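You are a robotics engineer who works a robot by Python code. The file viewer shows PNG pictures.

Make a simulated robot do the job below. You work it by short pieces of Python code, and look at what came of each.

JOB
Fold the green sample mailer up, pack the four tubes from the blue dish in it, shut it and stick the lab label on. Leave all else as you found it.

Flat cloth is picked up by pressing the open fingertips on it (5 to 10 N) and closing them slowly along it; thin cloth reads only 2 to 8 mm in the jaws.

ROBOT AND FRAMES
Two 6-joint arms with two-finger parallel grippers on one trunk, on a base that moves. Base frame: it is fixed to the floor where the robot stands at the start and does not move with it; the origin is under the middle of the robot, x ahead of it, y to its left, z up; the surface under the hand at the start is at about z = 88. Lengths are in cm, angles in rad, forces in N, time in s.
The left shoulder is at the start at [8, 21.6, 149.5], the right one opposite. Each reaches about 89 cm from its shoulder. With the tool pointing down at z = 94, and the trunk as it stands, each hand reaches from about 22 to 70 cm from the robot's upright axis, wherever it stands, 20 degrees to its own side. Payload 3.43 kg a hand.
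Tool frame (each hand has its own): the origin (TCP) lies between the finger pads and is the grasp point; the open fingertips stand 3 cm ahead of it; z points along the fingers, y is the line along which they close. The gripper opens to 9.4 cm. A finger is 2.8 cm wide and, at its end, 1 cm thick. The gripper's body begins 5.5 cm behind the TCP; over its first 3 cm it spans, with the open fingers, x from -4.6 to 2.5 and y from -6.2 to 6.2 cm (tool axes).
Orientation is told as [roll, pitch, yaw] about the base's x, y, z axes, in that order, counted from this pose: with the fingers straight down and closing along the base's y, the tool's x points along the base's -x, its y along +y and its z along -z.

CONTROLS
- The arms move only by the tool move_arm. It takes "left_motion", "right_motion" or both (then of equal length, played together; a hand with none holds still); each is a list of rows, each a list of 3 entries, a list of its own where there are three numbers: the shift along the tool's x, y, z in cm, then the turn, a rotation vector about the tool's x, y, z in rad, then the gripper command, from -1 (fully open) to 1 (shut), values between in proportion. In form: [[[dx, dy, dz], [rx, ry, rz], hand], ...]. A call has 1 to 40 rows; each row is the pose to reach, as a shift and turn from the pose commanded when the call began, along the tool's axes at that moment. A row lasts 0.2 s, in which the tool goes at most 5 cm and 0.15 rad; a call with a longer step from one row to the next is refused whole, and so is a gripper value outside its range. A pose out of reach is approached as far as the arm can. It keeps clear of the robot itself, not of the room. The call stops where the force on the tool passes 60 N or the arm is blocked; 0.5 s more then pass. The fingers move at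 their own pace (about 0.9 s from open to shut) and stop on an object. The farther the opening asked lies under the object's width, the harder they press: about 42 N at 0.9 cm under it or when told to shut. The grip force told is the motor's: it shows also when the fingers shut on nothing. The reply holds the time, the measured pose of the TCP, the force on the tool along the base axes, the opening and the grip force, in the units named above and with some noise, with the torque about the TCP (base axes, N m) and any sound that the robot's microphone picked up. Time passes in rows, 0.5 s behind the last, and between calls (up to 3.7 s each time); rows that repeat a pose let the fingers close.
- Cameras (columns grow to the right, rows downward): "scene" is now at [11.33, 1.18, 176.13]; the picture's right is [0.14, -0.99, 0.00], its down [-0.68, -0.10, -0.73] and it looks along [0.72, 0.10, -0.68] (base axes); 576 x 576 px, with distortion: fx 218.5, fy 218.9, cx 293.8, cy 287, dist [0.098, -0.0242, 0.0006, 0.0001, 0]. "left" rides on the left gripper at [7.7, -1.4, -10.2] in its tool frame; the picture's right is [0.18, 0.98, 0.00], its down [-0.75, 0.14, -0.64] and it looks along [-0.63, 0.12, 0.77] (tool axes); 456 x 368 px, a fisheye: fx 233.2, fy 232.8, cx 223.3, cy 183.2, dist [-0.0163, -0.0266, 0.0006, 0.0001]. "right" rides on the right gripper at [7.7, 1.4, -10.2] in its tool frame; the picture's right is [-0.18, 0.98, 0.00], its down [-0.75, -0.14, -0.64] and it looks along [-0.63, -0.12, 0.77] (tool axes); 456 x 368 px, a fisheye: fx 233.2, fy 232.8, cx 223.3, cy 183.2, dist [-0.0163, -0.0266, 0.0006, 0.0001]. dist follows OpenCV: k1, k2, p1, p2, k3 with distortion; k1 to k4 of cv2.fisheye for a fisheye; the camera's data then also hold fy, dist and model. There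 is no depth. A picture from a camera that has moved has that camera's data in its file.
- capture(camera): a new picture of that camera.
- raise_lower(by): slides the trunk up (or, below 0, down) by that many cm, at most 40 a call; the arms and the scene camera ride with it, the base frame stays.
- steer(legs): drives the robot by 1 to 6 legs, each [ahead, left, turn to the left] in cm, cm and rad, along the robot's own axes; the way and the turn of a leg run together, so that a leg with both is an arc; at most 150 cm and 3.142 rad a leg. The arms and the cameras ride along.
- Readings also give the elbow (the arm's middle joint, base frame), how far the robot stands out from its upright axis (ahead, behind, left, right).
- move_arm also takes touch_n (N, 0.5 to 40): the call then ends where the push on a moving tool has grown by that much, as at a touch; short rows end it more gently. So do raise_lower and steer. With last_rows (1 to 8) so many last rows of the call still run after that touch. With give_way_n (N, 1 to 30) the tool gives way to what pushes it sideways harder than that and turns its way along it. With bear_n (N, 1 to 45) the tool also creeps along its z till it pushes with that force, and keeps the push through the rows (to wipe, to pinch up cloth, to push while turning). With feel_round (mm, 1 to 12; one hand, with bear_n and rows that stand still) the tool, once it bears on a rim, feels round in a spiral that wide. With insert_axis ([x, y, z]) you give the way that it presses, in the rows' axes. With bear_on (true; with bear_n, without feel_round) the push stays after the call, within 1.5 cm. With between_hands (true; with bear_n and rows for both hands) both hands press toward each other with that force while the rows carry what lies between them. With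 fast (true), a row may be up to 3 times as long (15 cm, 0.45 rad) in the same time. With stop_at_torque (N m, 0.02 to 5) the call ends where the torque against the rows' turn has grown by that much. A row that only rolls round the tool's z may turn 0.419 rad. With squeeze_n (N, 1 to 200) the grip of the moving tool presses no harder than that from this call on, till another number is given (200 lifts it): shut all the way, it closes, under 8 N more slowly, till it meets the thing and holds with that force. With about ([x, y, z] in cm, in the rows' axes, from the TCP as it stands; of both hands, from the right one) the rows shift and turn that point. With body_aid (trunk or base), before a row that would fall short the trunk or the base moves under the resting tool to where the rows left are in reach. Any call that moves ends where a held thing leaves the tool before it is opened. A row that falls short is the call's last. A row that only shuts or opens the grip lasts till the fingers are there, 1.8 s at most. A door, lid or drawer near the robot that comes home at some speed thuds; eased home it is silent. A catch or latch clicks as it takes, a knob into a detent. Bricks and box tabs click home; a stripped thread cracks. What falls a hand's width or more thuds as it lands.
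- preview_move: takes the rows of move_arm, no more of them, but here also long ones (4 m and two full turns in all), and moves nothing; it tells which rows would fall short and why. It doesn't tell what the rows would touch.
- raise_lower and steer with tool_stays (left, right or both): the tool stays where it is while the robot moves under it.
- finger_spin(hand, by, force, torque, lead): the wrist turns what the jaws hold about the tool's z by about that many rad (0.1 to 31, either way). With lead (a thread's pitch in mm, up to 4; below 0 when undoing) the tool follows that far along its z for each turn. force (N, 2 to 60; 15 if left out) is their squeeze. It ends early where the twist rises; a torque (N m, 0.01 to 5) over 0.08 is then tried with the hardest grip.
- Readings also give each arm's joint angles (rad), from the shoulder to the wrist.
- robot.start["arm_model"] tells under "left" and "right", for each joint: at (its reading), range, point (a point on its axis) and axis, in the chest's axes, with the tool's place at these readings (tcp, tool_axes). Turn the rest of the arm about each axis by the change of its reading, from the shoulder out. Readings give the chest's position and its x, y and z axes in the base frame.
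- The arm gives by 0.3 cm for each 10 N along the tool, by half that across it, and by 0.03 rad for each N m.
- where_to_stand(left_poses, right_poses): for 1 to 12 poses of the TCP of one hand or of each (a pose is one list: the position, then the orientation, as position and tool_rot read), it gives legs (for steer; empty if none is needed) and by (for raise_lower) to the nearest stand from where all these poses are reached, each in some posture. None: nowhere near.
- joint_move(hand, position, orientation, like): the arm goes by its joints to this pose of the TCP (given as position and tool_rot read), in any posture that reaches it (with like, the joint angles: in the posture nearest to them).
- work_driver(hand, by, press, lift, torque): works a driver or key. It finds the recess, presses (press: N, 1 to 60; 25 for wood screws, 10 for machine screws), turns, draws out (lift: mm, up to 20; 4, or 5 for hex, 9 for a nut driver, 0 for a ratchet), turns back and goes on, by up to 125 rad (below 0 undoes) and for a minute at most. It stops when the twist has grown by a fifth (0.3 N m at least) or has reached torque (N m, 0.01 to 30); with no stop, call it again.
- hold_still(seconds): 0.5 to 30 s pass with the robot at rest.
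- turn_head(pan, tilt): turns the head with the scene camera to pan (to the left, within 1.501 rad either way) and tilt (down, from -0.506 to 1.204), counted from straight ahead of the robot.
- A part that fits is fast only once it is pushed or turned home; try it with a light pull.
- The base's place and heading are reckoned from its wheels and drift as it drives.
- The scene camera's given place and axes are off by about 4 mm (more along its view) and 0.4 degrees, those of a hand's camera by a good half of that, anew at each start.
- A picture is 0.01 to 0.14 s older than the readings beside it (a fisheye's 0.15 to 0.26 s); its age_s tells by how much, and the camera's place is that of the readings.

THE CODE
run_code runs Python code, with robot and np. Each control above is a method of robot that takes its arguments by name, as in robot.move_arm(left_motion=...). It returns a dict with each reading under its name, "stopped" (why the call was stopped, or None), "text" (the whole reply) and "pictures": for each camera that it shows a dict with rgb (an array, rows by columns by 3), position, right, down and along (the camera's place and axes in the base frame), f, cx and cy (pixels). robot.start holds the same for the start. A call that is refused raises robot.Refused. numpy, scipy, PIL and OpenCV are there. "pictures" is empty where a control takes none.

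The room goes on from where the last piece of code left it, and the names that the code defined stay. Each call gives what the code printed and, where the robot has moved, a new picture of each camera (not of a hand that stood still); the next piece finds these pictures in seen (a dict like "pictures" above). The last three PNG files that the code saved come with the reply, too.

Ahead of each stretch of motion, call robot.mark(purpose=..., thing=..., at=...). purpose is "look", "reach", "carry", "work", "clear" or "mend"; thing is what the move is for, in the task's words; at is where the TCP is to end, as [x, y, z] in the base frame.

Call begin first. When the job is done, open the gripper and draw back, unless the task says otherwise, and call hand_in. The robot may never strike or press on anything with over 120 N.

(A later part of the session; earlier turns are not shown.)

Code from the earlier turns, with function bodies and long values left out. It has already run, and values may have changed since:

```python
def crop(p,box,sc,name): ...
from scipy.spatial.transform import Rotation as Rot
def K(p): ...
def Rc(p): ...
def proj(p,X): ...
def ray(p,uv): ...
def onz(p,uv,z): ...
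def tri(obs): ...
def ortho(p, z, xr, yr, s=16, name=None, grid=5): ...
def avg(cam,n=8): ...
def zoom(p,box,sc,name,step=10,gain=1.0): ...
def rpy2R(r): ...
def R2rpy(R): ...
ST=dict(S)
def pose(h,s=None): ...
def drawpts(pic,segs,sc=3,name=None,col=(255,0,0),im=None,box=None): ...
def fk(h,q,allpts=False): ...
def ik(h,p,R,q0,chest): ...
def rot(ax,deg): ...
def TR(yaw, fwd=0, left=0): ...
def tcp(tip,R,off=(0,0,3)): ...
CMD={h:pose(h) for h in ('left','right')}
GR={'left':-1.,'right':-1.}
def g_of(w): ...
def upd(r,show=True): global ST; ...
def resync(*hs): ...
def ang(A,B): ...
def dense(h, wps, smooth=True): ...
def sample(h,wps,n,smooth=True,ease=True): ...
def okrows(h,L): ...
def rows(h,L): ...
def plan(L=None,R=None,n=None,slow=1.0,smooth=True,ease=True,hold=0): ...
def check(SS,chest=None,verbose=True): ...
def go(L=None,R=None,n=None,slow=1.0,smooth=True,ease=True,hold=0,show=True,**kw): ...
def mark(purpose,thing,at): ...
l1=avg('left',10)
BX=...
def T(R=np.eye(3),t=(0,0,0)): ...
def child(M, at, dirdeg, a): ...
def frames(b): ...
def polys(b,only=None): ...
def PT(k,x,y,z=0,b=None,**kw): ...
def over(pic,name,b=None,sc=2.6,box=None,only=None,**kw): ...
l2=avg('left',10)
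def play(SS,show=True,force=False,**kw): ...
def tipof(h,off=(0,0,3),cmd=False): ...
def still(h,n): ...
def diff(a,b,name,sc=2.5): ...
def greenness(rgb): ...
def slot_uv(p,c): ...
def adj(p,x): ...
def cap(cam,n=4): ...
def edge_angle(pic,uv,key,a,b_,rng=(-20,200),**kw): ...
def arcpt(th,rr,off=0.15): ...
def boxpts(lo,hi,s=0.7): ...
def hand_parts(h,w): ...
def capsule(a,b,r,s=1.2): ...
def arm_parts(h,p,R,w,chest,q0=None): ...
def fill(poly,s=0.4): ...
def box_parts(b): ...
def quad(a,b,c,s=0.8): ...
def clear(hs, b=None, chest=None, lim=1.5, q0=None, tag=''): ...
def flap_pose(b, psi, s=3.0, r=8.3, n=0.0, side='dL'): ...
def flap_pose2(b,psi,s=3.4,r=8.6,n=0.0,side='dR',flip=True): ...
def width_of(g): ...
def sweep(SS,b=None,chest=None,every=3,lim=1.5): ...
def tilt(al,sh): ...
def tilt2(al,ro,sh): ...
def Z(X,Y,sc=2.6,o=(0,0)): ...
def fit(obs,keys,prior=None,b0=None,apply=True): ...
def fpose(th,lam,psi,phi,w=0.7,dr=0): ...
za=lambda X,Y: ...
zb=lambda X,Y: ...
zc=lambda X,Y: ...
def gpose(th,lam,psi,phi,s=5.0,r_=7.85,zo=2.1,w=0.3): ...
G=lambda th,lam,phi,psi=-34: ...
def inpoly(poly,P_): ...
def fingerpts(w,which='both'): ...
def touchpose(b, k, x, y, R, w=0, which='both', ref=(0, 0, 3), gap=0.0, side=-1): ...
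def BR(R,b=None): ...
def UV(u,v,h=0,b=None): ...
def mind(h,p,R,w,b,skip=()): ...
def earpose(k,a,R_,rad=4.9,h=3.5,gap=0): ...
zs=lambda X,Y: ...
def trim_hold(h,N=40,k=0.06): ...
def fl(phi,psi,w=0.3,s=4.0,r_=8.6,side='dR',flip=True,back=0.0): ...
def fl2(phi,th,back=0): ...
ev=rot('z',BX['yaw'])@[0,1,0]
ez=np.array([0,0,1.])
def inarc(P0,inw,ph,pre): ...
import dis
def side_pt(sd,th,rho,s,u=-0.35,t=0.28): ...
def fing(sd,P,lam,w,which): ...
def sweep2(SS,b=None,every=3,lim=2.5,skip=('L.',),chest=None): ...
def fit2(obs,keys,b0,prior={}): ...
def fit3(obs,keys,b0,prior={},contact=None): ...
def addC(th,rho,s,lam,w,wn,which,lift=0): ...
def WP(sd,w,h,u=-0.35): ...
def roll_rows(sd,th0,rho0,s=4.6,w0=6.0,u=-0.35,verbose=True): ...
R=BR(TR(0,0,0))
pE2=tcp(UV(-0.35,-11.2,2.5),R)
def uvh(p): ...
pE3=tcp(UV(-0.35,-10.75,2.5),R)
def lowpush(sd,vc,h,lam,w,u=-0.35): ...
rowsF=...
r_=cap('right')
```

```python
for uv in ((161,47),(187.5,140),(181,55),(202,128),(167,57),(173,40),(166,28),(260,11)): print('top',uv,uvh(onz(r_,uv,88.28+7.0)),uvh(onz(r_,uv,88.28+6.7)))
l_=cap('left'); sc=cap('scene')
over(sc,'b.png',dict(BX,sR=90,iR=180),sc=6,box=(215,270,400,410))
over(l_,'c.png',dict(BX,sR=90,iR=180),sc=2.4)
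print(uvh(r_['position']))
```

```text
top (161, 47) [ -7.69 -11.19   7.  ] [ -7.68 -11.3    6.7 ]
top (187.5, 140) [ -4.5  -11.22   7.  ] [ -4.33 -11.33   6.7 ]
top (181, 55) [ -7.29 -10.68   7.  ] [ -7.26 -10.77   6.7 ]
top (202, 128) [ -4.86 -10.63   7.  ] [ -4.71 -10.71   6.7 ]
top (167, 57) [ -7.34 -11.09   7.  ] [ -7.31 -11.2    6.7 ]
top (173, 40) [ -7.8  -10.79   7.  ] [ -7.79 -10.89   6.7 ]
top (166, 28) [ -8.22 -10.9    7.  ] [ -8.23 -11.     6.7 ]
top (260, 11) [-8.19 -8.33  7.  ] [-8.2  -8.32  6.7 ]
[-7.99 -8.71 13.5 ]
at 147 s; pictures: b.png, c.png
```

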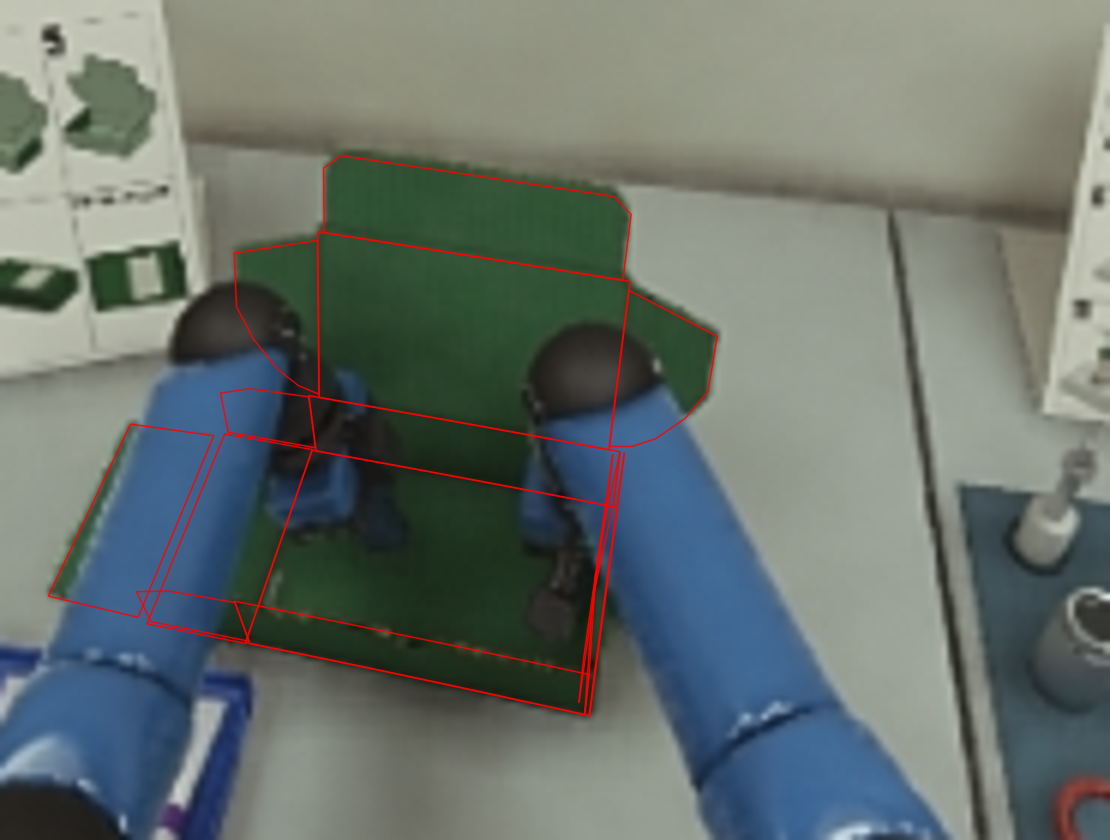

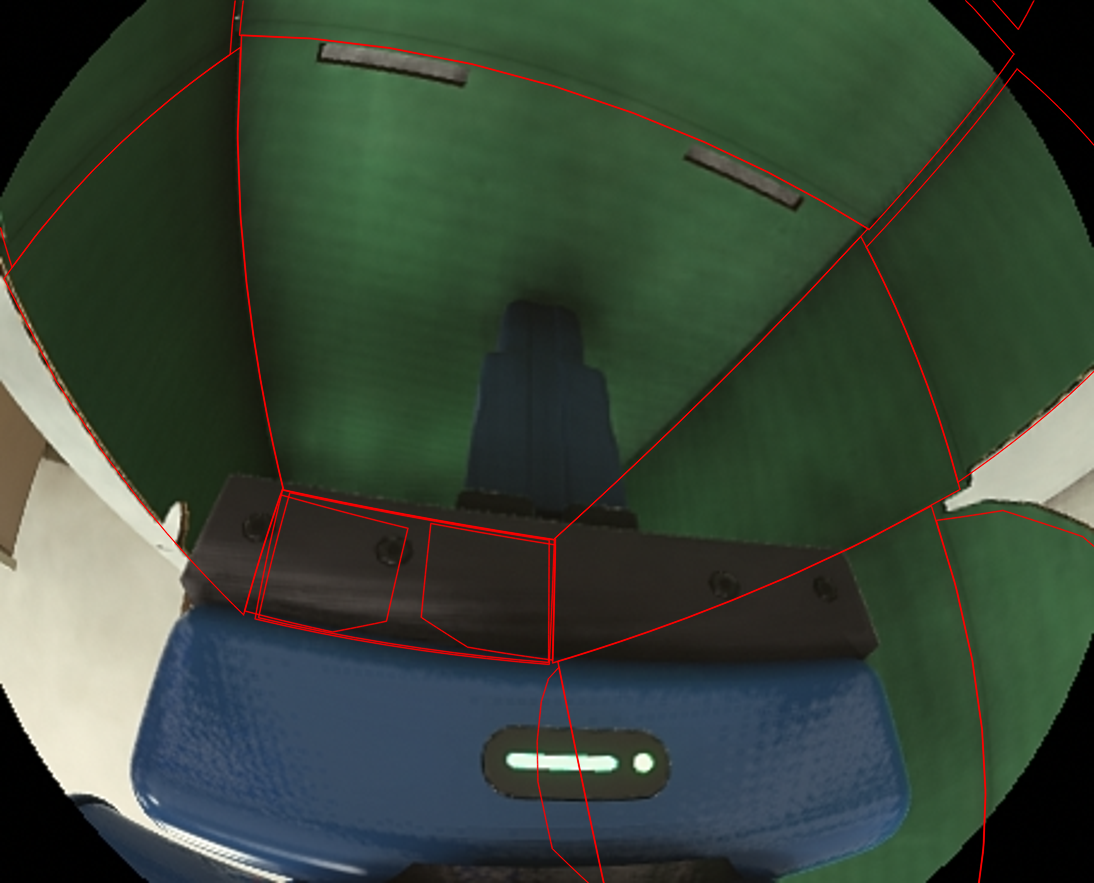

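```python
resync('right')
p,R=CMD['right']
rowsF=[(p-ev*d+ez*min(0.25,d),R,GR['right']) for d in (0.12,0.24,0.36,0.48,0.6)]
mark('work','mailer right side tabs',rowsF[-1][0])
r=play({'right':rowsF},touch_n=16)
print(uvh(tipof('right',(0,ST['right_width']/2,3))))
r_=cap('right')
zoom(r_,(150,15,280,215),5.5,'a.png',step=10,gain=3.2)
print(proj(r_,UV(-3.97,-10.6,0.0)))
```

```text
t 148.6 stopped: stopped in row 5 (right hand): the force on the tool changed by as much as was asked; the commanded pose now lies on the row's line, as far along as the tool got chest [12.93, -12.18, 147.93]
  left [71.24, 2.85, 91.6] [ 0.015 -0.354 -1.502] F [-2.2, -1.1, 44.1] T [0.08, 0.1, 0.05] w 0.0 gf 32.0
  right [68.88, -13.41, 92.03] [-0.089 -0.006 -0.072] F [1.2, 7.7, -2.8] T [0.12, 0.0, -0.02] w 1.94 gf 4.1
  | right joints allow a turn about the tool's z of: [2.443, -3.491] | stopped in row 5 (right hand): the force on the tool changed by as much as was asked; the commanded pose now lies on the row's line, as far along as the tool got
[ -0.1  -10.6    0.68]
[228.26274595  85.01376823]
at 149 s; pictures: scene, a.png
```

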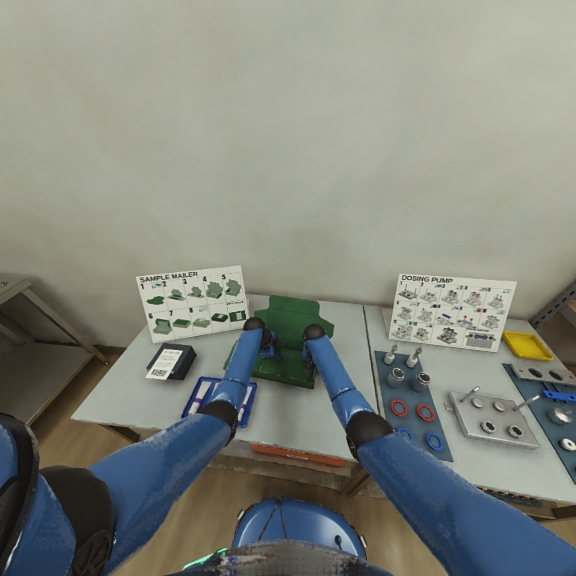

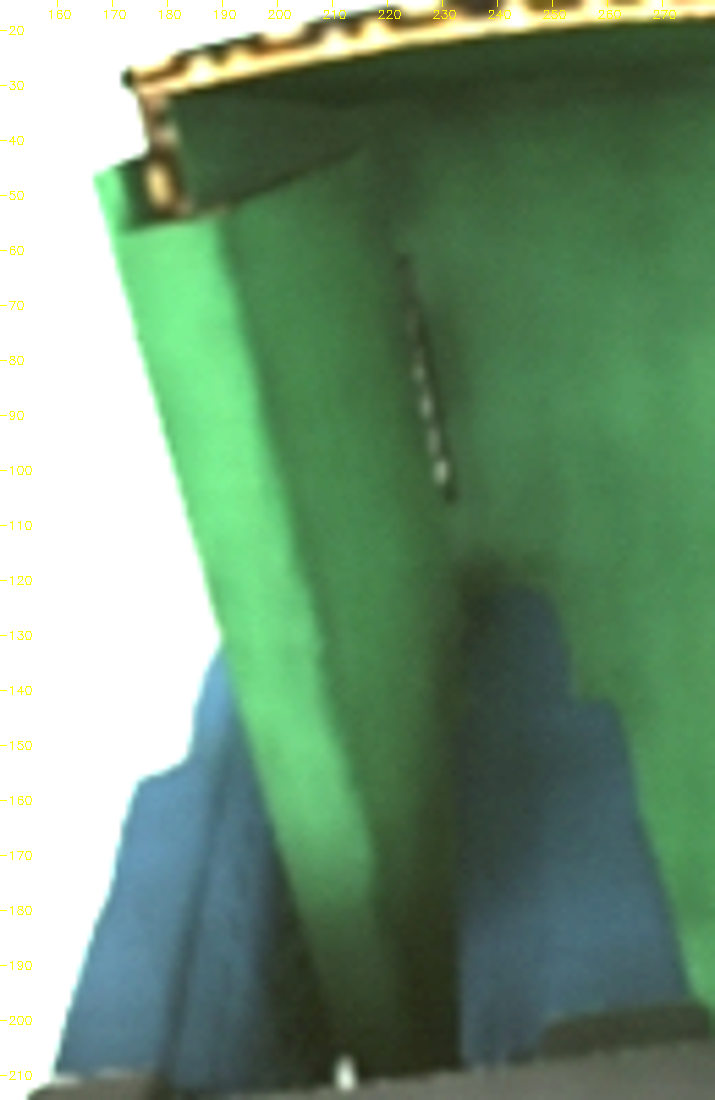

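```python
resync('right')
rowsF=[lowpush('R',10.2,0.8,-5,2.6),lowpush('R',9.7,1.2,-3,3.4),lowpush('R',9.3,1.8,-1,3.6)]
rowsF+=[rowsF[-1]]
mark('clear','mailer right side wall',rowsF[-1][0])
r=play({'right':rowsF})
r_=cap('right')
zoom(r_,(150,15,280,215),5.5,'a.png',step=10,gain=3.2)
print(proj(r_,UV(-3.97,-10.6,0.0)))
```

```text
t 149.7 stopped: None chest [12.9, -12.28, 147.84]
  left [71.23, 2.84, 91.6] [ 0.017 -0.353 -1.502] F [-2.0, -1.0, 42.2] T [0.15, 0.06, 0.01] w 0.0 gf 32.4
  right [68.55, -13.42, 92.81] [-0.035  0.008 -0.073] F [0.5, 0.2, 0.8] T [0.02, -0.01, 0.02] w 3.62 gf 0.7
  | right joints allow a turn about the tool's z of: [2.443, -3.491]
[224.40371607  84.41579704]
at 150 s; pictures: scene, right, a.png
```

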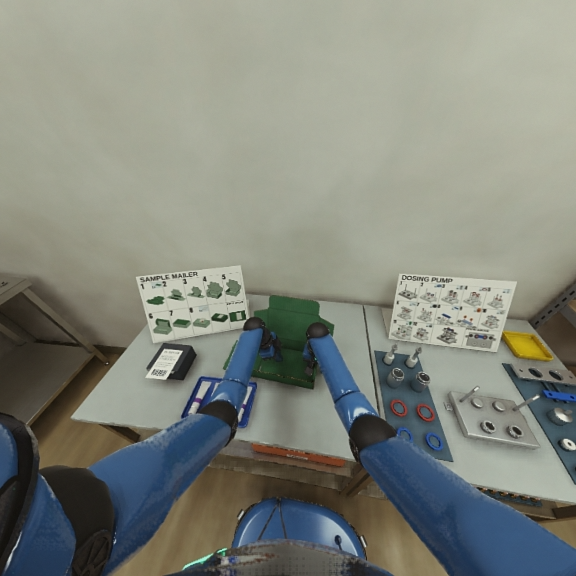

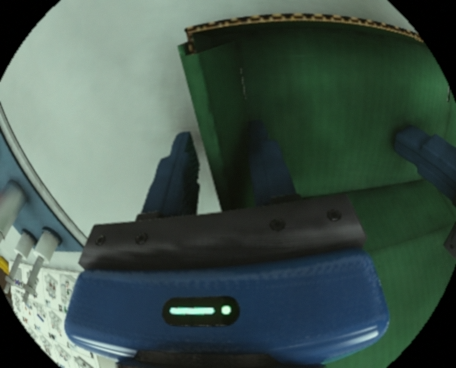

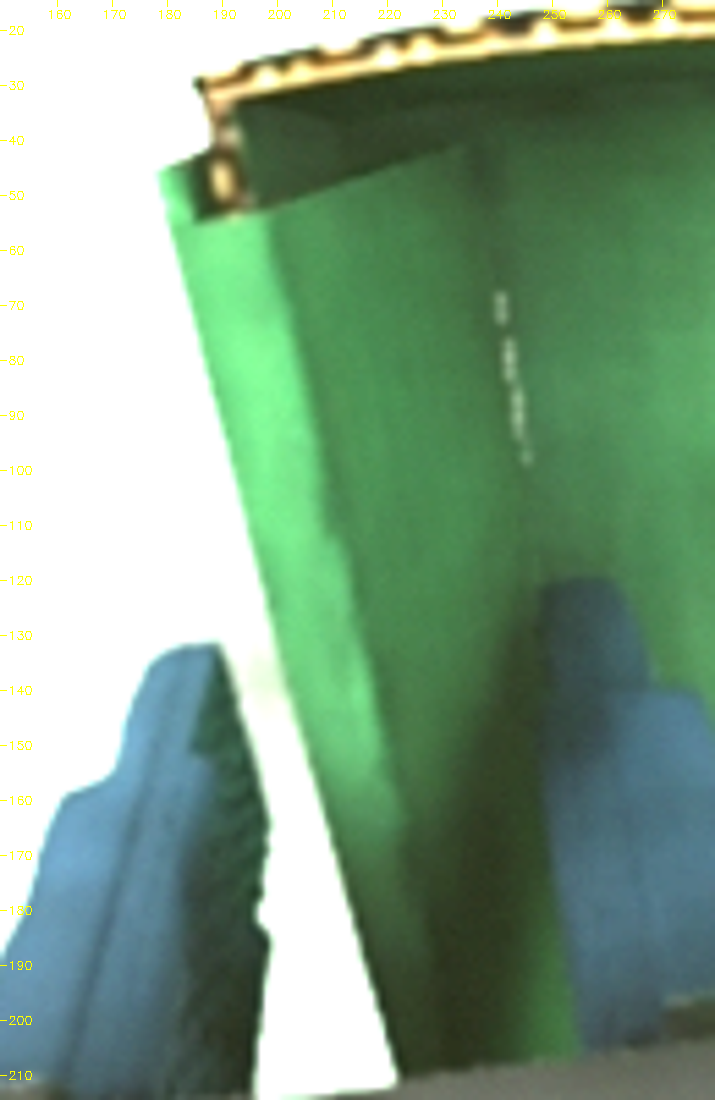

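```python
pics={k:v for k,v in list(globals().items()) if isinstance(v,dict) and 'rgb' in v and 'position' in v}
C0=np.array([86.8,41,101.])
for k,v in pics.items():
    d=C0-np.array(v['position']); ang=np.degrees(np.arccos(np.dot(d/np.linalg.norm(d),v['along'])))
    print(k,v['rgb'].shape,np.round(v['position'],1),round(np.linalg.norm(d)),round(ang))
import os; print([f for f in os.listdir('.') if f.endswith('.png')], os.getcwd())
```

```text
sc0 (576, 576, 3) [ 11.3   1.2 176.1] 114 15
r0 (368, 456, 3) [ 55.2  -9.2 121.6] 63 62
l0 (368, 456, 3) [ 28.8  62.9 116.6] 64 44
sc1 (576, 576, 3) [ 25.  -11.2 176.1] 110 24
r1 (368, 456, 3) [ 68.7 -21.8 121.6] 68 73
l1 (368, 456, 3) [ 42.7  50.4 116.7] 48 36
l2 (368, 456, 3) [ 44.8  46.2 117.3] 45 29
r2 (368, 456, 3) [ 66.2 -22.5 121.2] 70 66
sc2 (576, 576, 3) [ 24.8 -11.1 176.1] 110 23
r3 (368, 456, 3) [ 59.6 -25.6 103.9] 72 47
l3 (368, 456, 3) [ 73.9   5.4 100.7] 38 136
r4 (368, 456, 3) [ 59.2 -25.7 101.6] 72 49
l4 (368, 456, 3) [73.8  4.9 99.6] 38 138
l5 (368, 456, 3) [73.9  4.9 99.5] 38 138
l6 (368, 456, 3) [73.9  4.9 99.5] 38 138
r6 (368, 456, 3) [ 62.3 -25.6 105.4] 71 45
l7 (368, 456, 3) [74.   4.9 99.5] 38 138
l8 (368, 456, 3) [73.8  4.8 99.5] 38 137
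r8 (368, 456, 3) [ 61.1 -22.8 101.4] 69 50
l9 (368, 456, 3) [74.   4.9 99.6] 38 137
r9 (368, 456, 3) [ 63.1 -22.9 105.8] 68 47
l10 (368, 456, 3) [73.9  4.8 99.6] 38 137
r10 (368, 456, 3) [ 70.8 -23.  107.6] 66 44
l11 (368, 456, 3) [73.9  4.8 99.5] 38 137
r11 (368, 456, 3) [ 66.1 -22.9 109.5] 68 42
r12 (368, 456, 3) [ 71.7 -22.9 105.5] 66 46
l12 (368, 456, 3) [73.9  4.8 99.5] 38 137
r13 (368, 456, 3) [ 66.5 -22.8 109.7] 67 42
l13 (368, 456, 3) [73.9  4.8 99.5] 38 137
s2 (576, 576, 3) [ 26.2 -10.9 174.9] 109 24
s0 (576, 576, 3) [ 12.7   1.4 174.9] 112 15
s1 (576, 576, 3) [ 26.3 -10.9 174.9] 109 24
s3 (576, 576, 3) [ 25.4 -10.7 175. ] 109 24
pr (368, 456, 3) [ 60.7 -15.8 107.9] 63 77
ps (576, 576, 3) [ 25.4 -11.  173.5] 108 24
pl_ (368, 456, 3) [69.  13.5 98.6] 33 130
sc (576, 576, 3) [ 25.4 -10.9 173.5] 108 24
r_ (368, 456, 3) [ 61.1 -11.  103.1] 58 82
l_ (368, 456, 3) [68.8 13.6 98.6] 33 130
['a.png', 'c.png', 'b.png'] /workdir/runs/start0
at 150 s; pictures: none, as the robot has not moved
```

```python
import cv2
from PIL import Image
BRc=np.array([86.6,18.9,88.]); TRc=np.array([100.5,23.7,114.]); BLc=np.array([73.1,58.2,88.])
def card(p,a0=0,a1=1,b0=0,b1=1,W=1500):
    H=int(W*(b1-b0)*np.linalg.norm(TRc-BRc)/((a1-a0)*np.linalg.norm(BLc-BRc)))
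    a,b=np.meshgrid(np.linspace(a0,a1,W),np.linspace(b1,b0,H))
    P=BLc+a.reshape(-1,1)*(BRc-BLc)+b.reshape(-1,1)*(TRc-BRc)
    uv=np.array(proj(p,P)).astype(np.float32)
    return cv2.remap(np.clip(p['rgb'],0,255).astype(np.uint8),uv[:,0].reshape(H,W),uv[:,1].reshape(H,W),cv2.INTER_LANCZOS4)
Image.fromarray(card(l2,-0.02,1.02,-0.02,1.02,1400)).save('a.png')
Image.fromarray(card(l2,0.38,1.02,0.4,0.95,1400)).save('b.png')
Image.fromarray(card(l1,0.38,1.02,0.4,0.95,1400)).save('c.png')
```

```text
at 150 s; pictures: a.png, b.png, c.png
```

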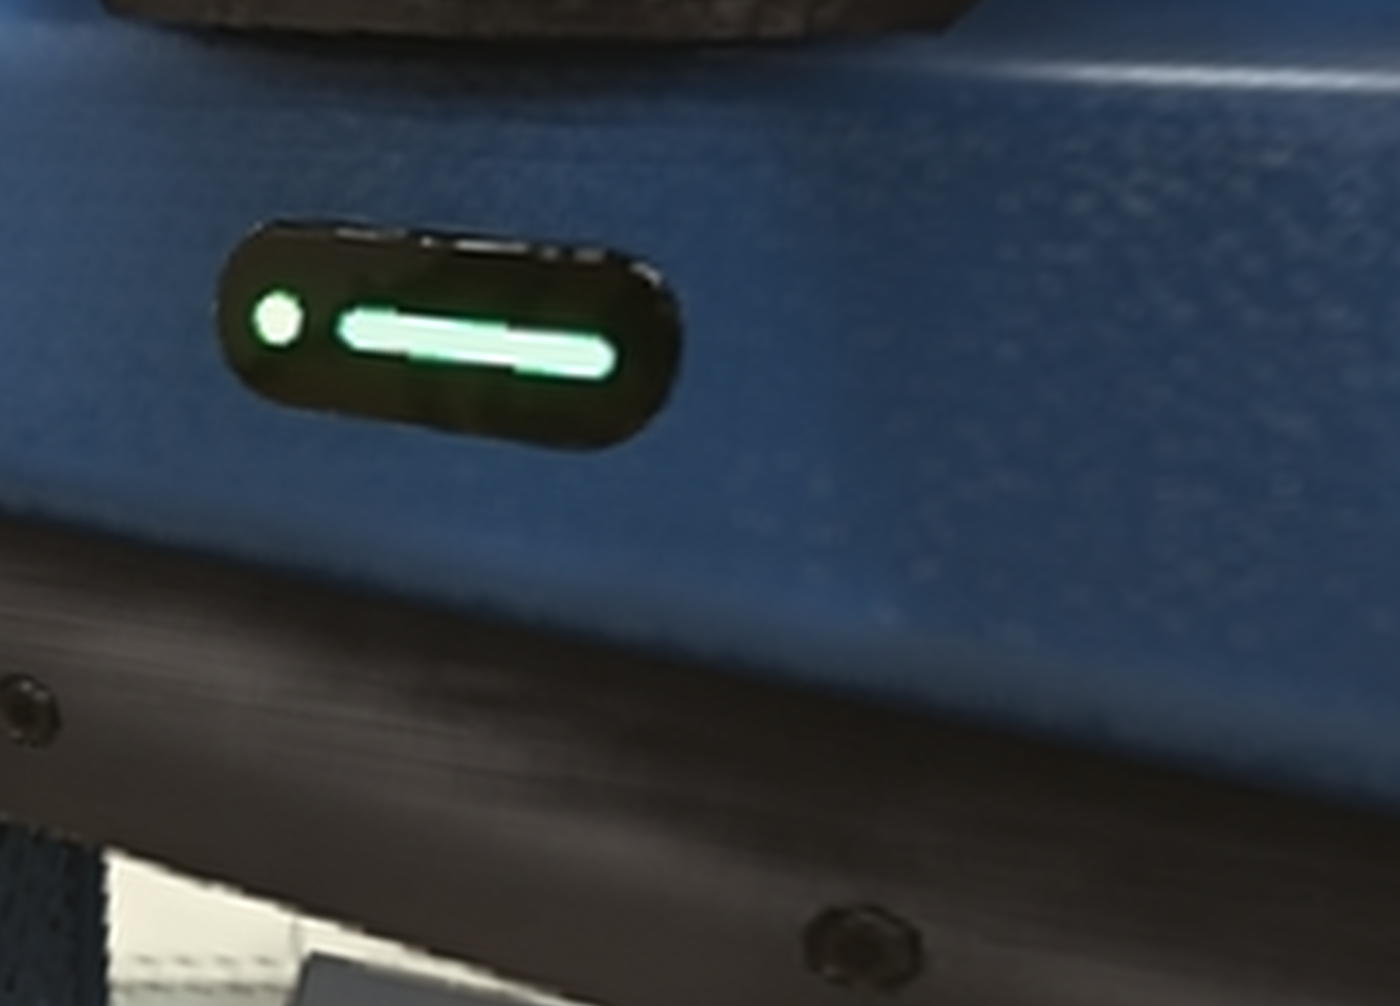

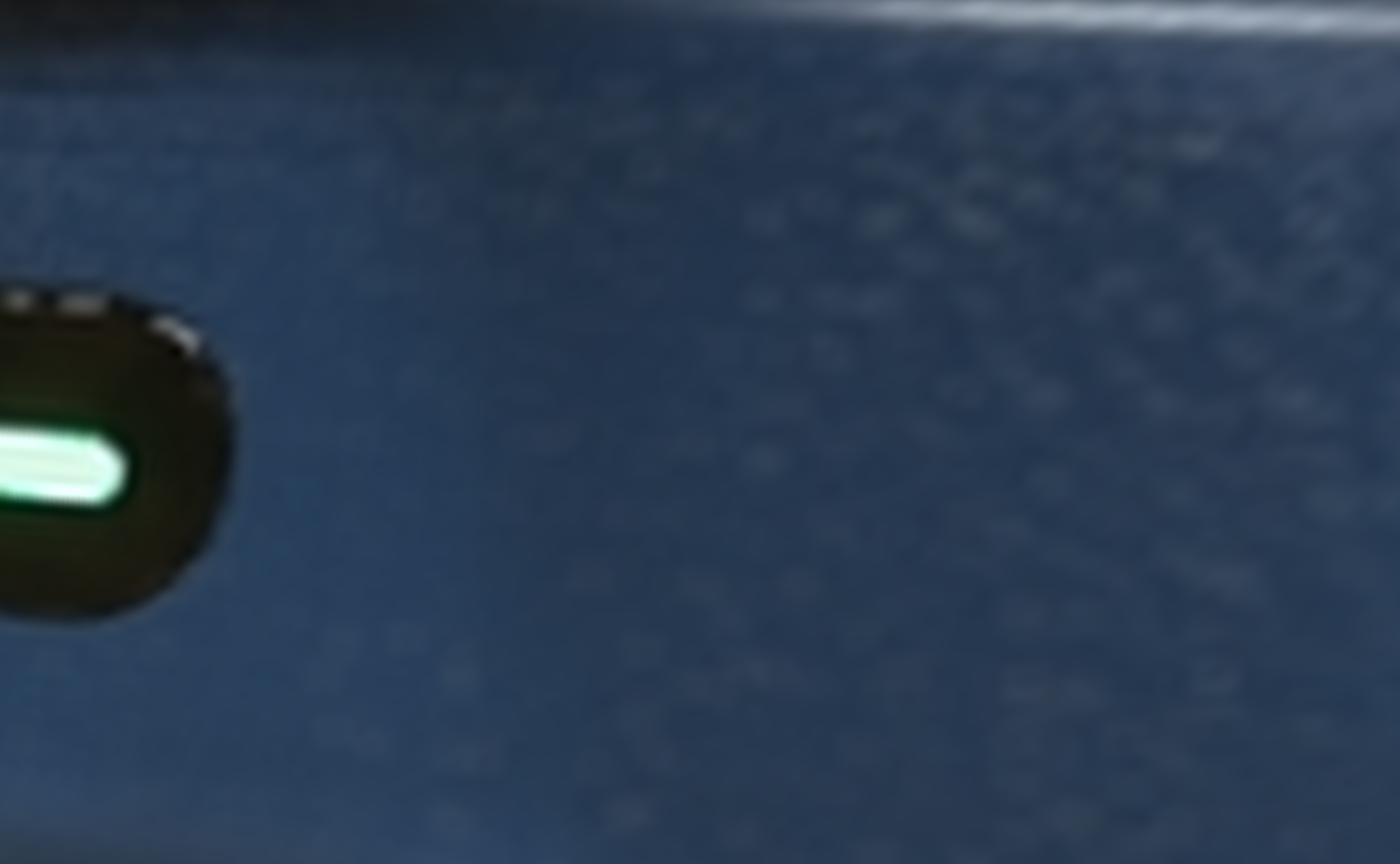

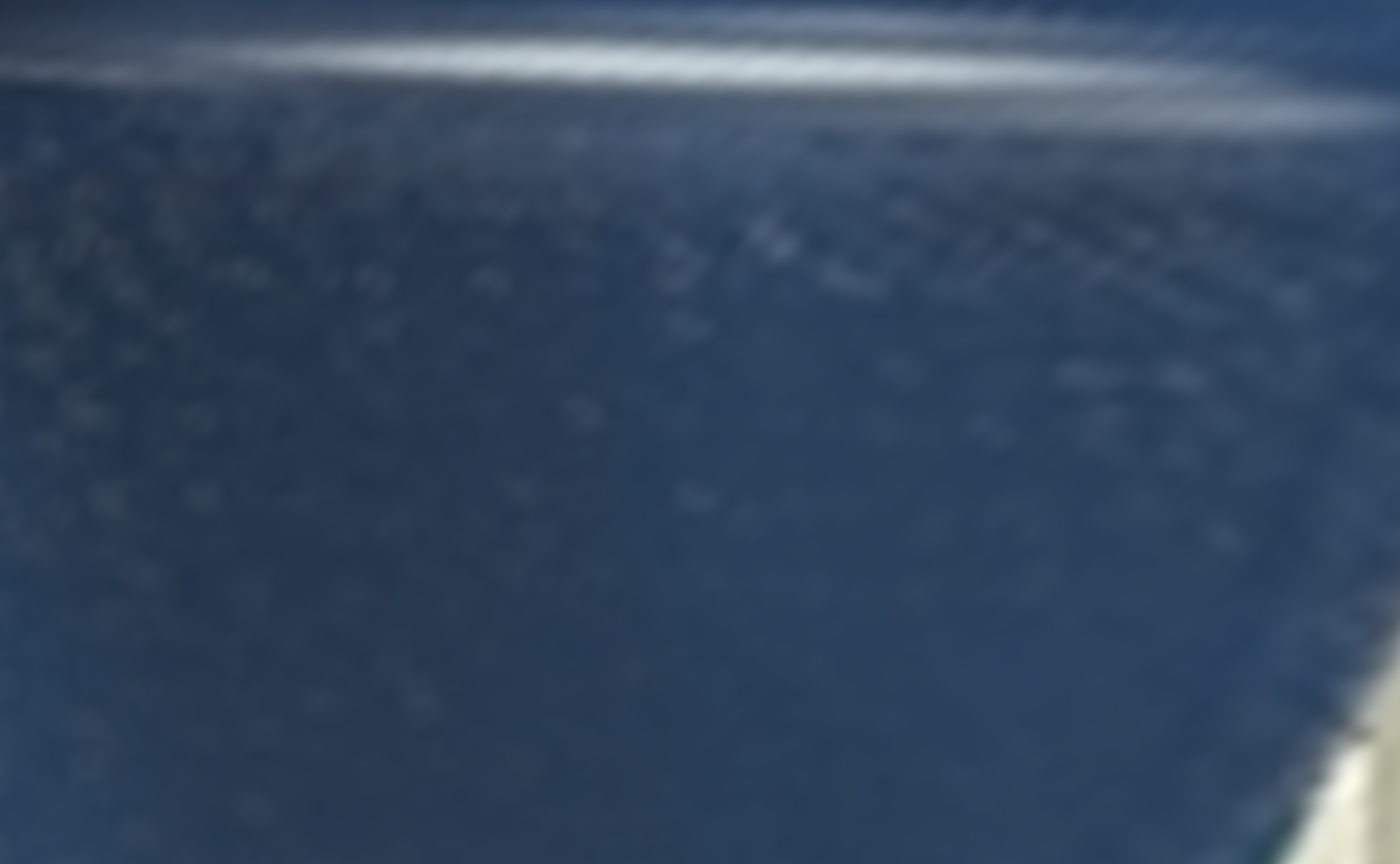

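```python
ims=[]
for k in ('sc0','sc1','sc2','s0','s1','s2','s3','sc'):
    ims.append(card(pics[k],-0.02,1.02,-0.02,1.02,1000).astype(np.float32))
ref=cv2.cvtColor(ims[2],cv2.COLOR_RGB2GRAY); acc=[]
for im in ims:
    Wm=np.eye(3,dtype=np.float32)
    try:
        cc,Wm=cv2.findTransformECC(ref,cv2.cvtColor(im,cv2.COLOR_RGB2GRAY),Wm,cv2.MOTION_HOMOGRAPHY,(3,80,1e-6),None,15)
        print(round(cc,3),end=' ')
        if cc>0.93: acc.append(cv2.warpPerspective(im,Wm,im.shape[1::-1],flags=cv2.INTER_CUBIC+cv2.WARP_INVERSE_MAP))
    except Exception as e: print('x',end=' ')
m=np.mean(acc,0); m=m+1.6*(m-cv2.GaussianBlur(m,(0,0),7))
Image.fromarray(np.clip(m*1.15,0,255).astype(np.uint8)).save('a.png')
```

```text
0.982 0.993 1.0 0.982 0.994 1.0 0.989 0.949
at 150 s; pictures: a.png
```

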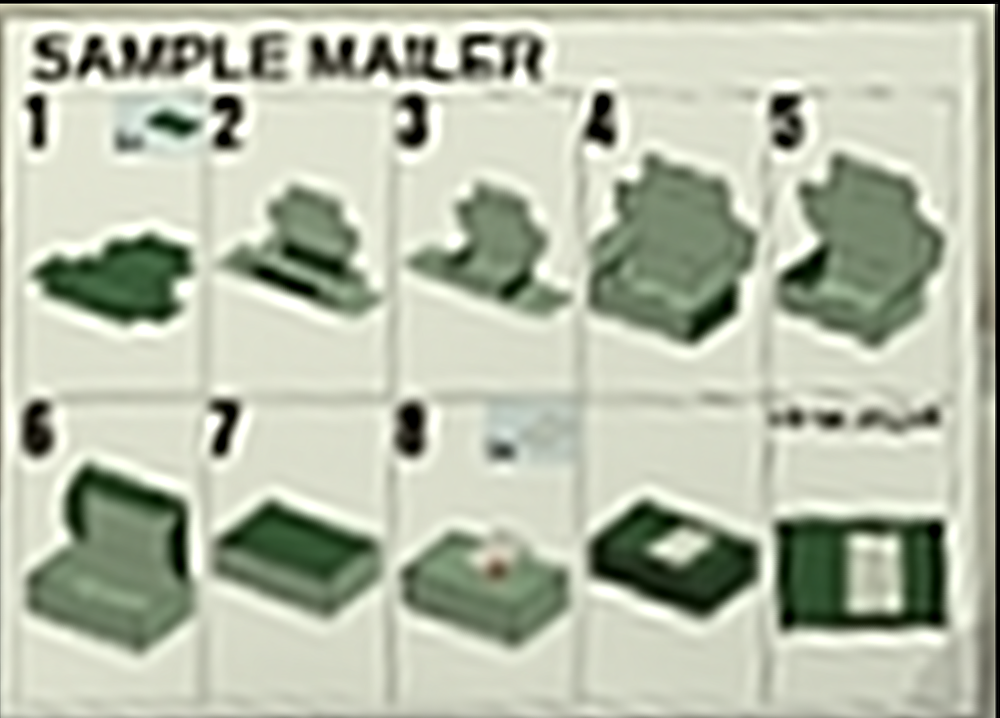

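```python
resync('right')
rowsF=[lowpush('R',10.0,1.45,-4,2.8,0.1),lowpush('R',10.35,1.4,-6,2.3,0.4),lowpush('R',10.6,1.3,-7,1.9,0.4)]
rowsF+=[lowpush('R',10.6+0.13*i,1.3-0.11*i,-7,1.9,0.4) for i in range(1,8)]
mark('mend','mailer right side tabs',rowsF[-1][0])
r=play({'right':rowsF},touch_n=32)
print(uvh(tipof('right',(0,ST['right_width']/2,3))))
r_=cap('right')
zoom(r_,(150,15,280,215),5.5,'a.png',step=10,gain=3.2)
print(proj(r_,UV(-3.97,-10.6,0.0)))
```

```text
t 152.0 stopped: None chest [12.9, -12.08, 148.03]
  left [71.22, 2.86, 91.61] [ 0.021 -0.36  -1.501] F [0.9, -3.4, 41.3] T [-0.06, -0.04, -0.03] w 0.0 gf 32.7
  right [69.5, -13.51, 92.23] [-0.102 -0.002 -0.066] F [-1.5, 14.2, 8.5] T [0.54, 0.1, -0.09] w 2.06 gf 6.3
  | right joints allow a turn about the tool's z of: [2.443, -3.491]
[  0.51 -10.63   0.86]
[231.31551951  72.87072195]
at 152 s; pictures: scene, right, a.png
```

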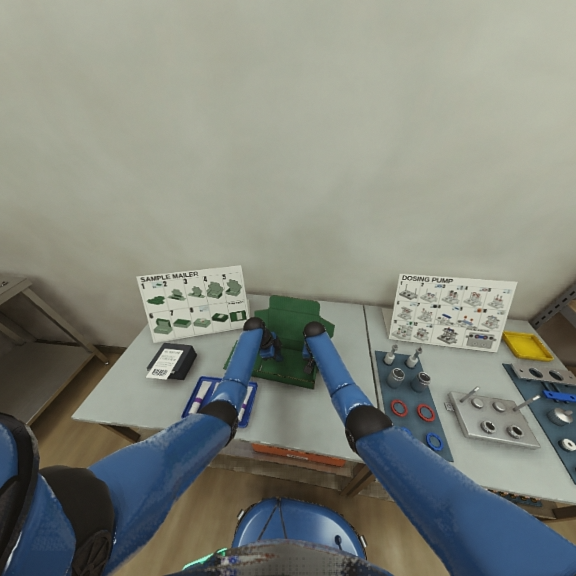

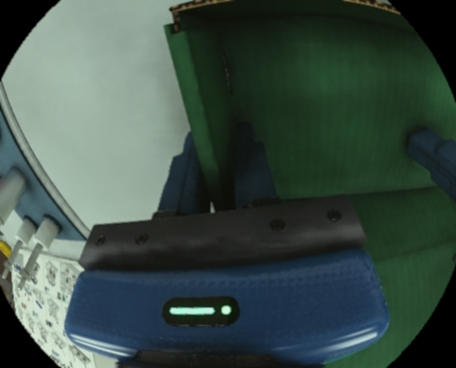

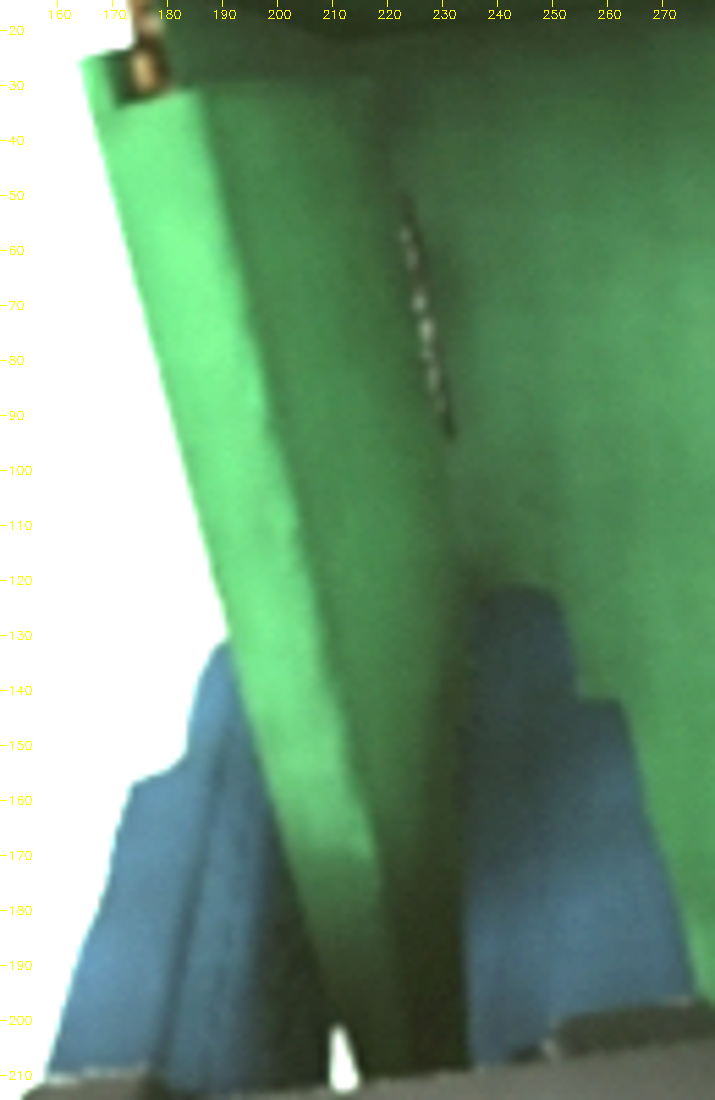

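```python
rowsF=[lowpush('R',11.5+0.16*i,0.53-0.03*i,-7-0.2*i,1.9,0.4) for i in range(1,8)]
mark('mend','mailer right side tabs',rowsF[-1][0])
r=play({'right':rowsF},touch_n=20)
print(uvh(tipof('right',(0,ST['right_width']/2,3))))
r_=cap('right')
zoom(r_,(150,15,280,215),5.5,'a.png',step=10,gain=3.2)
print(proj(r_,UV(-3.97,-10.6,0.0)))
```

```text
t 154.0 stopped: None chest [12.8, -11.8, 147.99]
  left [71.22, 2.86, 91.61] [ 0.019 -0.367 -1.503] F [-1.8, -6.2, 43.9] T [-0.11, 0.03, 0.06] w 0.0 gf 32.6
  right [69.57, -13.58, 92.07] [-0.107 -0.005 -0.064] F [2.2, 30.8, 6.0] T [1.0, 0.22, -0.21] w 2.22 gf 14.9
  | right joints allow a turn about the tool's z of: [2.443, -3.491]
[  0.6  -10.63   0.69]
[231.18802636  72.76238984]
at 154 s; pictures: scene, a.png
```

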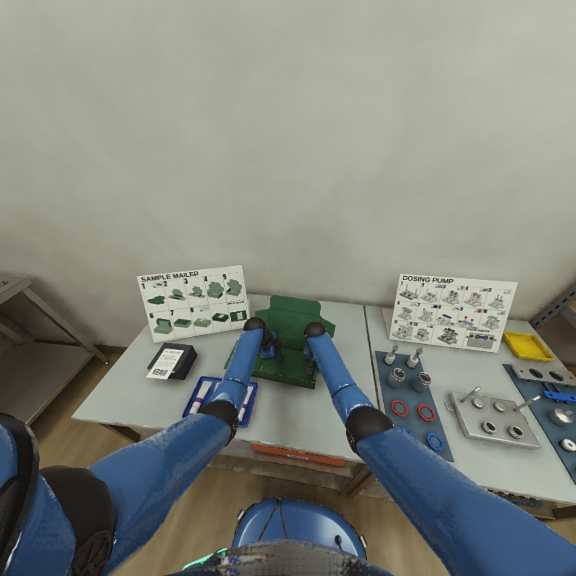

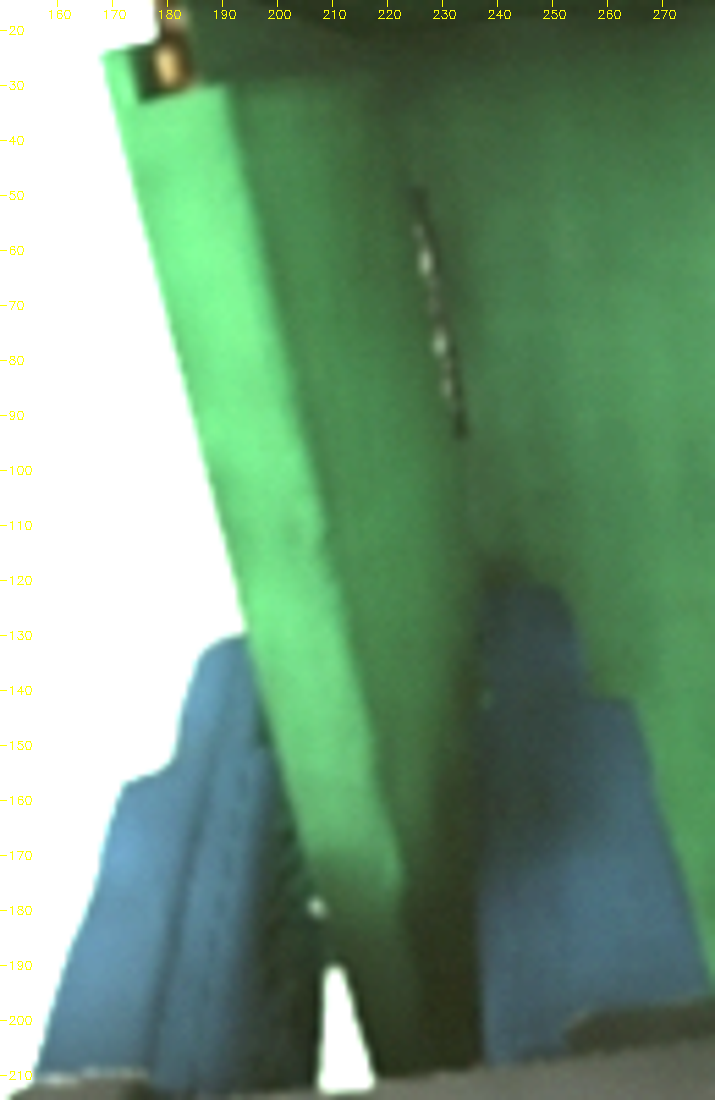

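```python
l_=cap('left',8)
def orthoB(p,h,ur,vr,s,name,gain=1.8):
    u,v=np.meshgrid(np.arange(ur[1],ur[0],-1/s),np.arange(vr[1],vr[0],-1/s),indexing='ij')
    F=frames(BX)['base']; P=(F@np.stack([u.ravel(),v.ravel(),np.full(u.size,h),np.ones(u.size)]))[:3].T
    uv=np.array(proj(p,P)).astype(np.float32)
    im=cv2.remap(np.clip(p['rgb']*gain,0,255).astype(np.uint8),uv[:,0].reshape(u.shape),uv[:,1].reshape(u.shape),cv2.INTER_CUBIC)
    for vv in np.arange(np.ceil(vr[0]*2)/2,vr[1],0.5 if s>50 else 1):
        X=int((vr[1]-vv)*s); cv2.line(im,(X,0),(X,10),(255,255,0),1); cv2.putText(im,'%g'%vv,(X-12,24),0,0.4,(255,255,0),1)
    for uu in np.arange(np.ceil(ur[0]),ur[1],1):
        Y=int((ur[1]-uu)*s); cv2.line(im,(0,Y),(10,Y),(255,255,0),1); cv2.putText(im,'%g'%uu,(12,Y+4),0,0.4,(255,255,0),1)
    Image.fromarray(im).save(name)
orthoB(l_,0,(-8.5,8.5),(8,14),64,'a.png')
orthoB(r_,0,(-8.5,0),(-13,-8),100,'b.png',3.0)
orthoB(r_,7.0,(-9,-2),(-13,-8),100,'c.png',2.2)
```

```text
at 154 s; pictures: a.png, b.png, c.png
```

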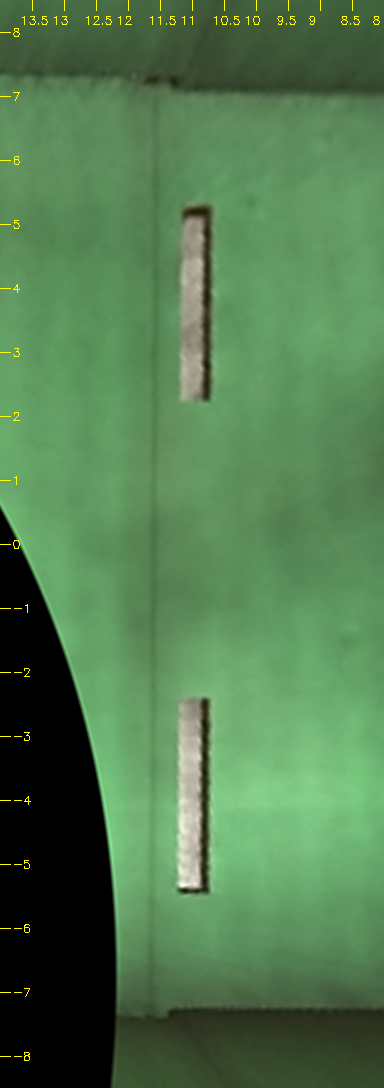

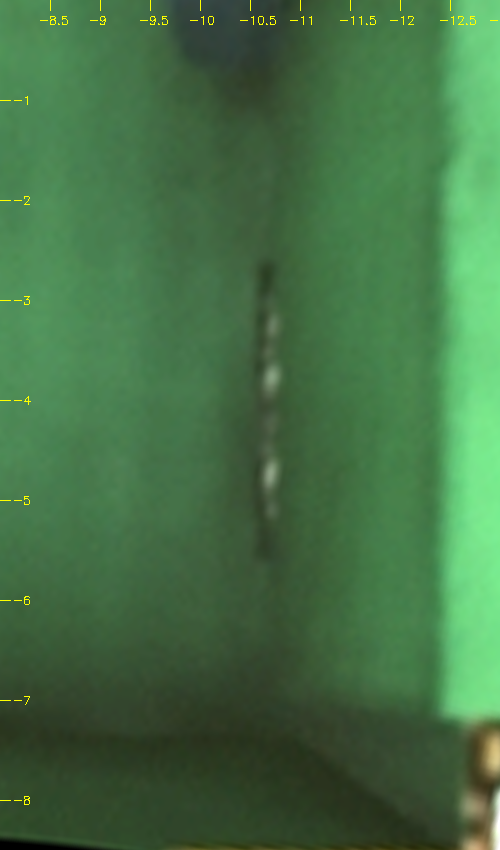

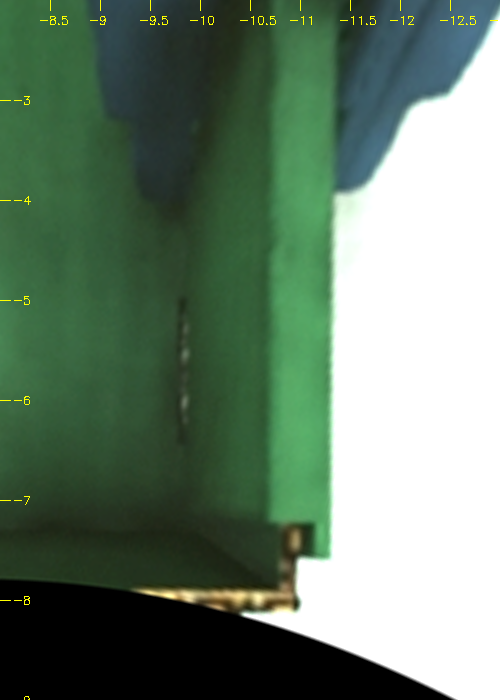

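```python
p,R=CMD['right']
rowsF=[(p-ez*d,R,GR['right']) for d in (0.2,0.4,0.6,0.6)]
mark('mend','mailer right side tabs',rowsF[-1][0])
r=play({'right':rowsF})
print(uvh(tipof('right',(0,ST['right_width']/2,3))))
r_=cap('right')
orthoB(r_,0,(-8.5,0),(-13,-8),100,'b.png',3.0)
```

```text
t 155.1 stopped: None chest [12.58, -11.82, 147.92]
  left [71.21, 2.84, 91.61] [ 0.023 -0.366 -1.505] F [0.8, -5.9, 44.9] T [-0.06, -0.03, 0.03] w 0.0 gf 32.7
  right [69.58, -13.61, 92.02] [-0.102 -0.009 -0.063] F [-2.1, 31.3, 18.9] T [1.06, 0.27, -0.2] w 2.23 gf 14.5
  | right joints allow a turn about the tool's z of: [2.443, -3.491]
[  0.62 -10.64   0.64]
at 155 s; pictures: scene, b.png
```

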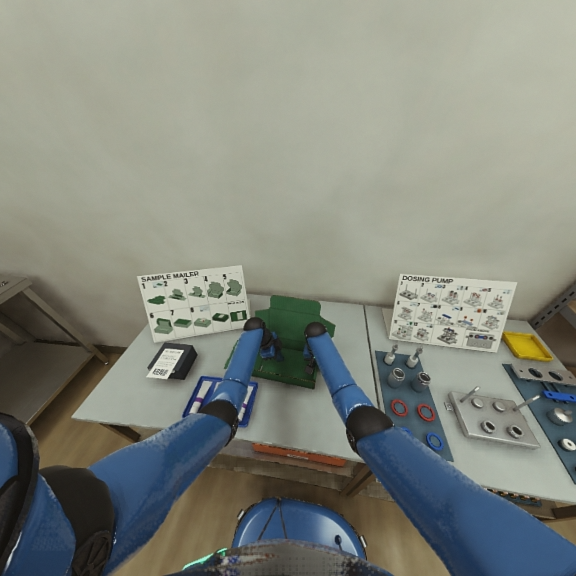

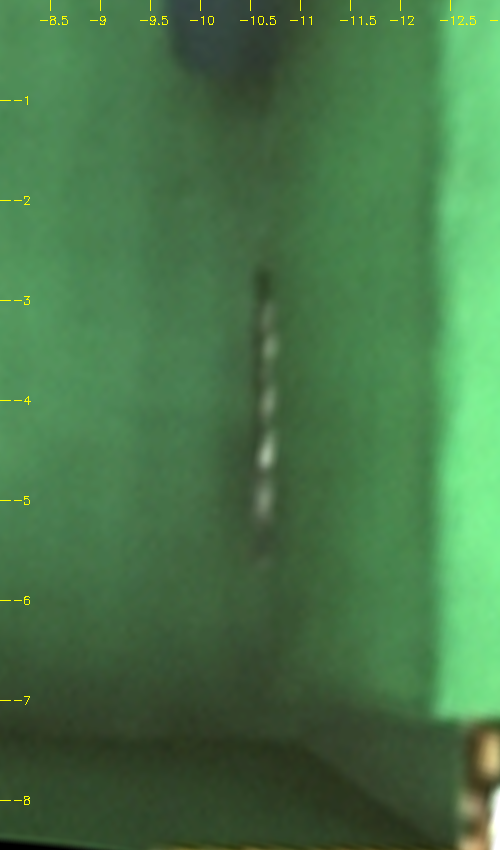

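```python
tg=lowpush('R',10.72,0.75,-5,1.7,0.4)
mark('mend','mailer right side tabs',tg[0])
go(R=[tg],n=4,hold=1)
print(uvh(tipof('right',(0,ST['right_width']/2,3))))
print('left cmd',uvh(tipof('left',cmd=True)),'meas',uvh(tipof('left')))
RL=CMD['left'][1]; print(RL); print(BR(TR(-90,0,-20))); print(BR(TR(-90,20,0)))
```

```text
Traceback (most recent call last):
  File "code8", line 80, in go
    return play(plan(L,R,n,slow,smooth,ease,hold),show,**kw)
                ~~~~^^^^^^^^^^^^^^^^^^^^^^^^^^^^^
  File "code8", line 52, in plan
    SS={h:sample(h,w,n,smooth,ease) for h,w in W.items()}
          ~~~~~~^^^^^^^^^^^^^^^^^^^
  File "code8", line 34, in sample
    f,T=dense(h,wps,smooth); t=np.arange(1,n+1)/n
        ~~~~~^^^^^^^^^^^^^^
  File "code8", line 28, in dense
    c=np.array([max(np.linalg.norm(P_[i+1]-P_[i])/4.5,ang(Rs[i],Rs[i+1])/0.135,abs(G[i+1]-G[i])/0.45,1e-3) for i in range(len(wps))])
                                                      ~~~^^^^^^^^^^^^^^^
TypeError: 'numpy.float64' object is not callable
at 155 s; pictures: none, as the robot has not moved
```

```python
def ang(A,B): return float(np.linalg.norm(Rot.from_matrix(A.T@B).as_rotvec()))
import types,builtins
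used=set()
def names(co):
    s={i.argval for i in dis.get_instructions(co) if i.opname=='LOAD_GLOBAL'}
    for c_ in co.co_consts:
        if isinstance(c_,types.CodeType): s|=names(c_)
    return s
for k_,v_ in list(globals().items()):
    if isinstance(v_,types.FunctionType) and v_.__globals__ is globals(): used|=names(v_.__code__)
print({n:type(globals().get(n)).__name__ for n in sorted(used) if not hasattr(builtins,n) and not isinstance(globals().get(n),(types.FunctionType,types.ModuleType))})
mark('mend','mailer right side tabs',tg[0])
go(R=[tg],n=4,hold=1)
print(uvh(tipof('right',(0,ST['right_width']/2,3))))
print('left cmd',uvh(tipof('left',cmd=True)),'meas',uvh(tipof('left')))
RL=CMD['left'][1]; print(RL); print(BR(TR(-90,0,-20))); print(BR(TR(-90,20,0)))
```

```text
{'AM': 'dict', 'A_': 'float', 'BLc': 'ndarray', 'BRc': 'ndarray', 'BX': 'dict', 'B_': 'float', 'CMD': 'dict', 'ENVT': 'dict', 'FILL': 'dict', 'FL': 'ndarray', 'GR': 'dict', 'H_': 'float', 'Hf': 'ndarray', 'Hn': 'ndarray', 'JI': 'list', 'LV': 'ndarray', 'PchipInterpolator': 'type', 'R0': 'ndarray', 'Rot': 'type', 'SCX': 'ndarray', 'SH': 'dict', 'ST': 'dict', 'Slerp': 'type', 'TRc': 'ndarray', 'bs': 'list', 'cKDTree': 'type', 'eu': 'ndarray', 'ez': 'ndarray', 'rel': 'ndarray', 'robot': 'Robot', 'rowsC': 'list'}
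t 156.3 stopped: None chest [12.95, -11.9, 147.96]
  left [71.23, 2.81, 91.61] [ 0.016 -0.36  -1.502] F [-1.6, -4.2, 43.7] T [-0.02, 0.08, 0.03] w 0.0 gf 32.9
  right [69.54, -13.55, 92.02] [-0.101 -0.01  -0.071] F [5.0, 21.9, 8.3] T [0.69, -0.01, -0.08] w 1.99 gf 10.8
  | right joints allow a turn about the tool's z of: [2.443, -3.491]
[  0.58 -10.7    0.66]
left cmd [ 1.32  3.86 -0.65] meas [1.3  4.01 0.52]
[[-0.06834741  0.99678461  0.04182189]
 [ 0.93722632  0.07851915 -0.33976693]
 [-0.34195826  0.01597439 -0.93957936]]
[[ 6.52224241e-02  9.97588339e-01 -2.37390210e-02]
 [ 9.37426401e-01 -6.94082540e-02 -3.41195307e-01]
 [-3.42020143e-01 -7.59437276e-17 -9.39692621e-01]]
[[ 6.94082540e-02  9.37426401e-01  3.41195307e-01]
 [ 9.97588339e-01 -6.52224241e-02 -2.37390210e-02]
 [-7.59437276e-17  3.42020143e-01 -9.39692621e-01]]
at 156 s; pictures: scene
```

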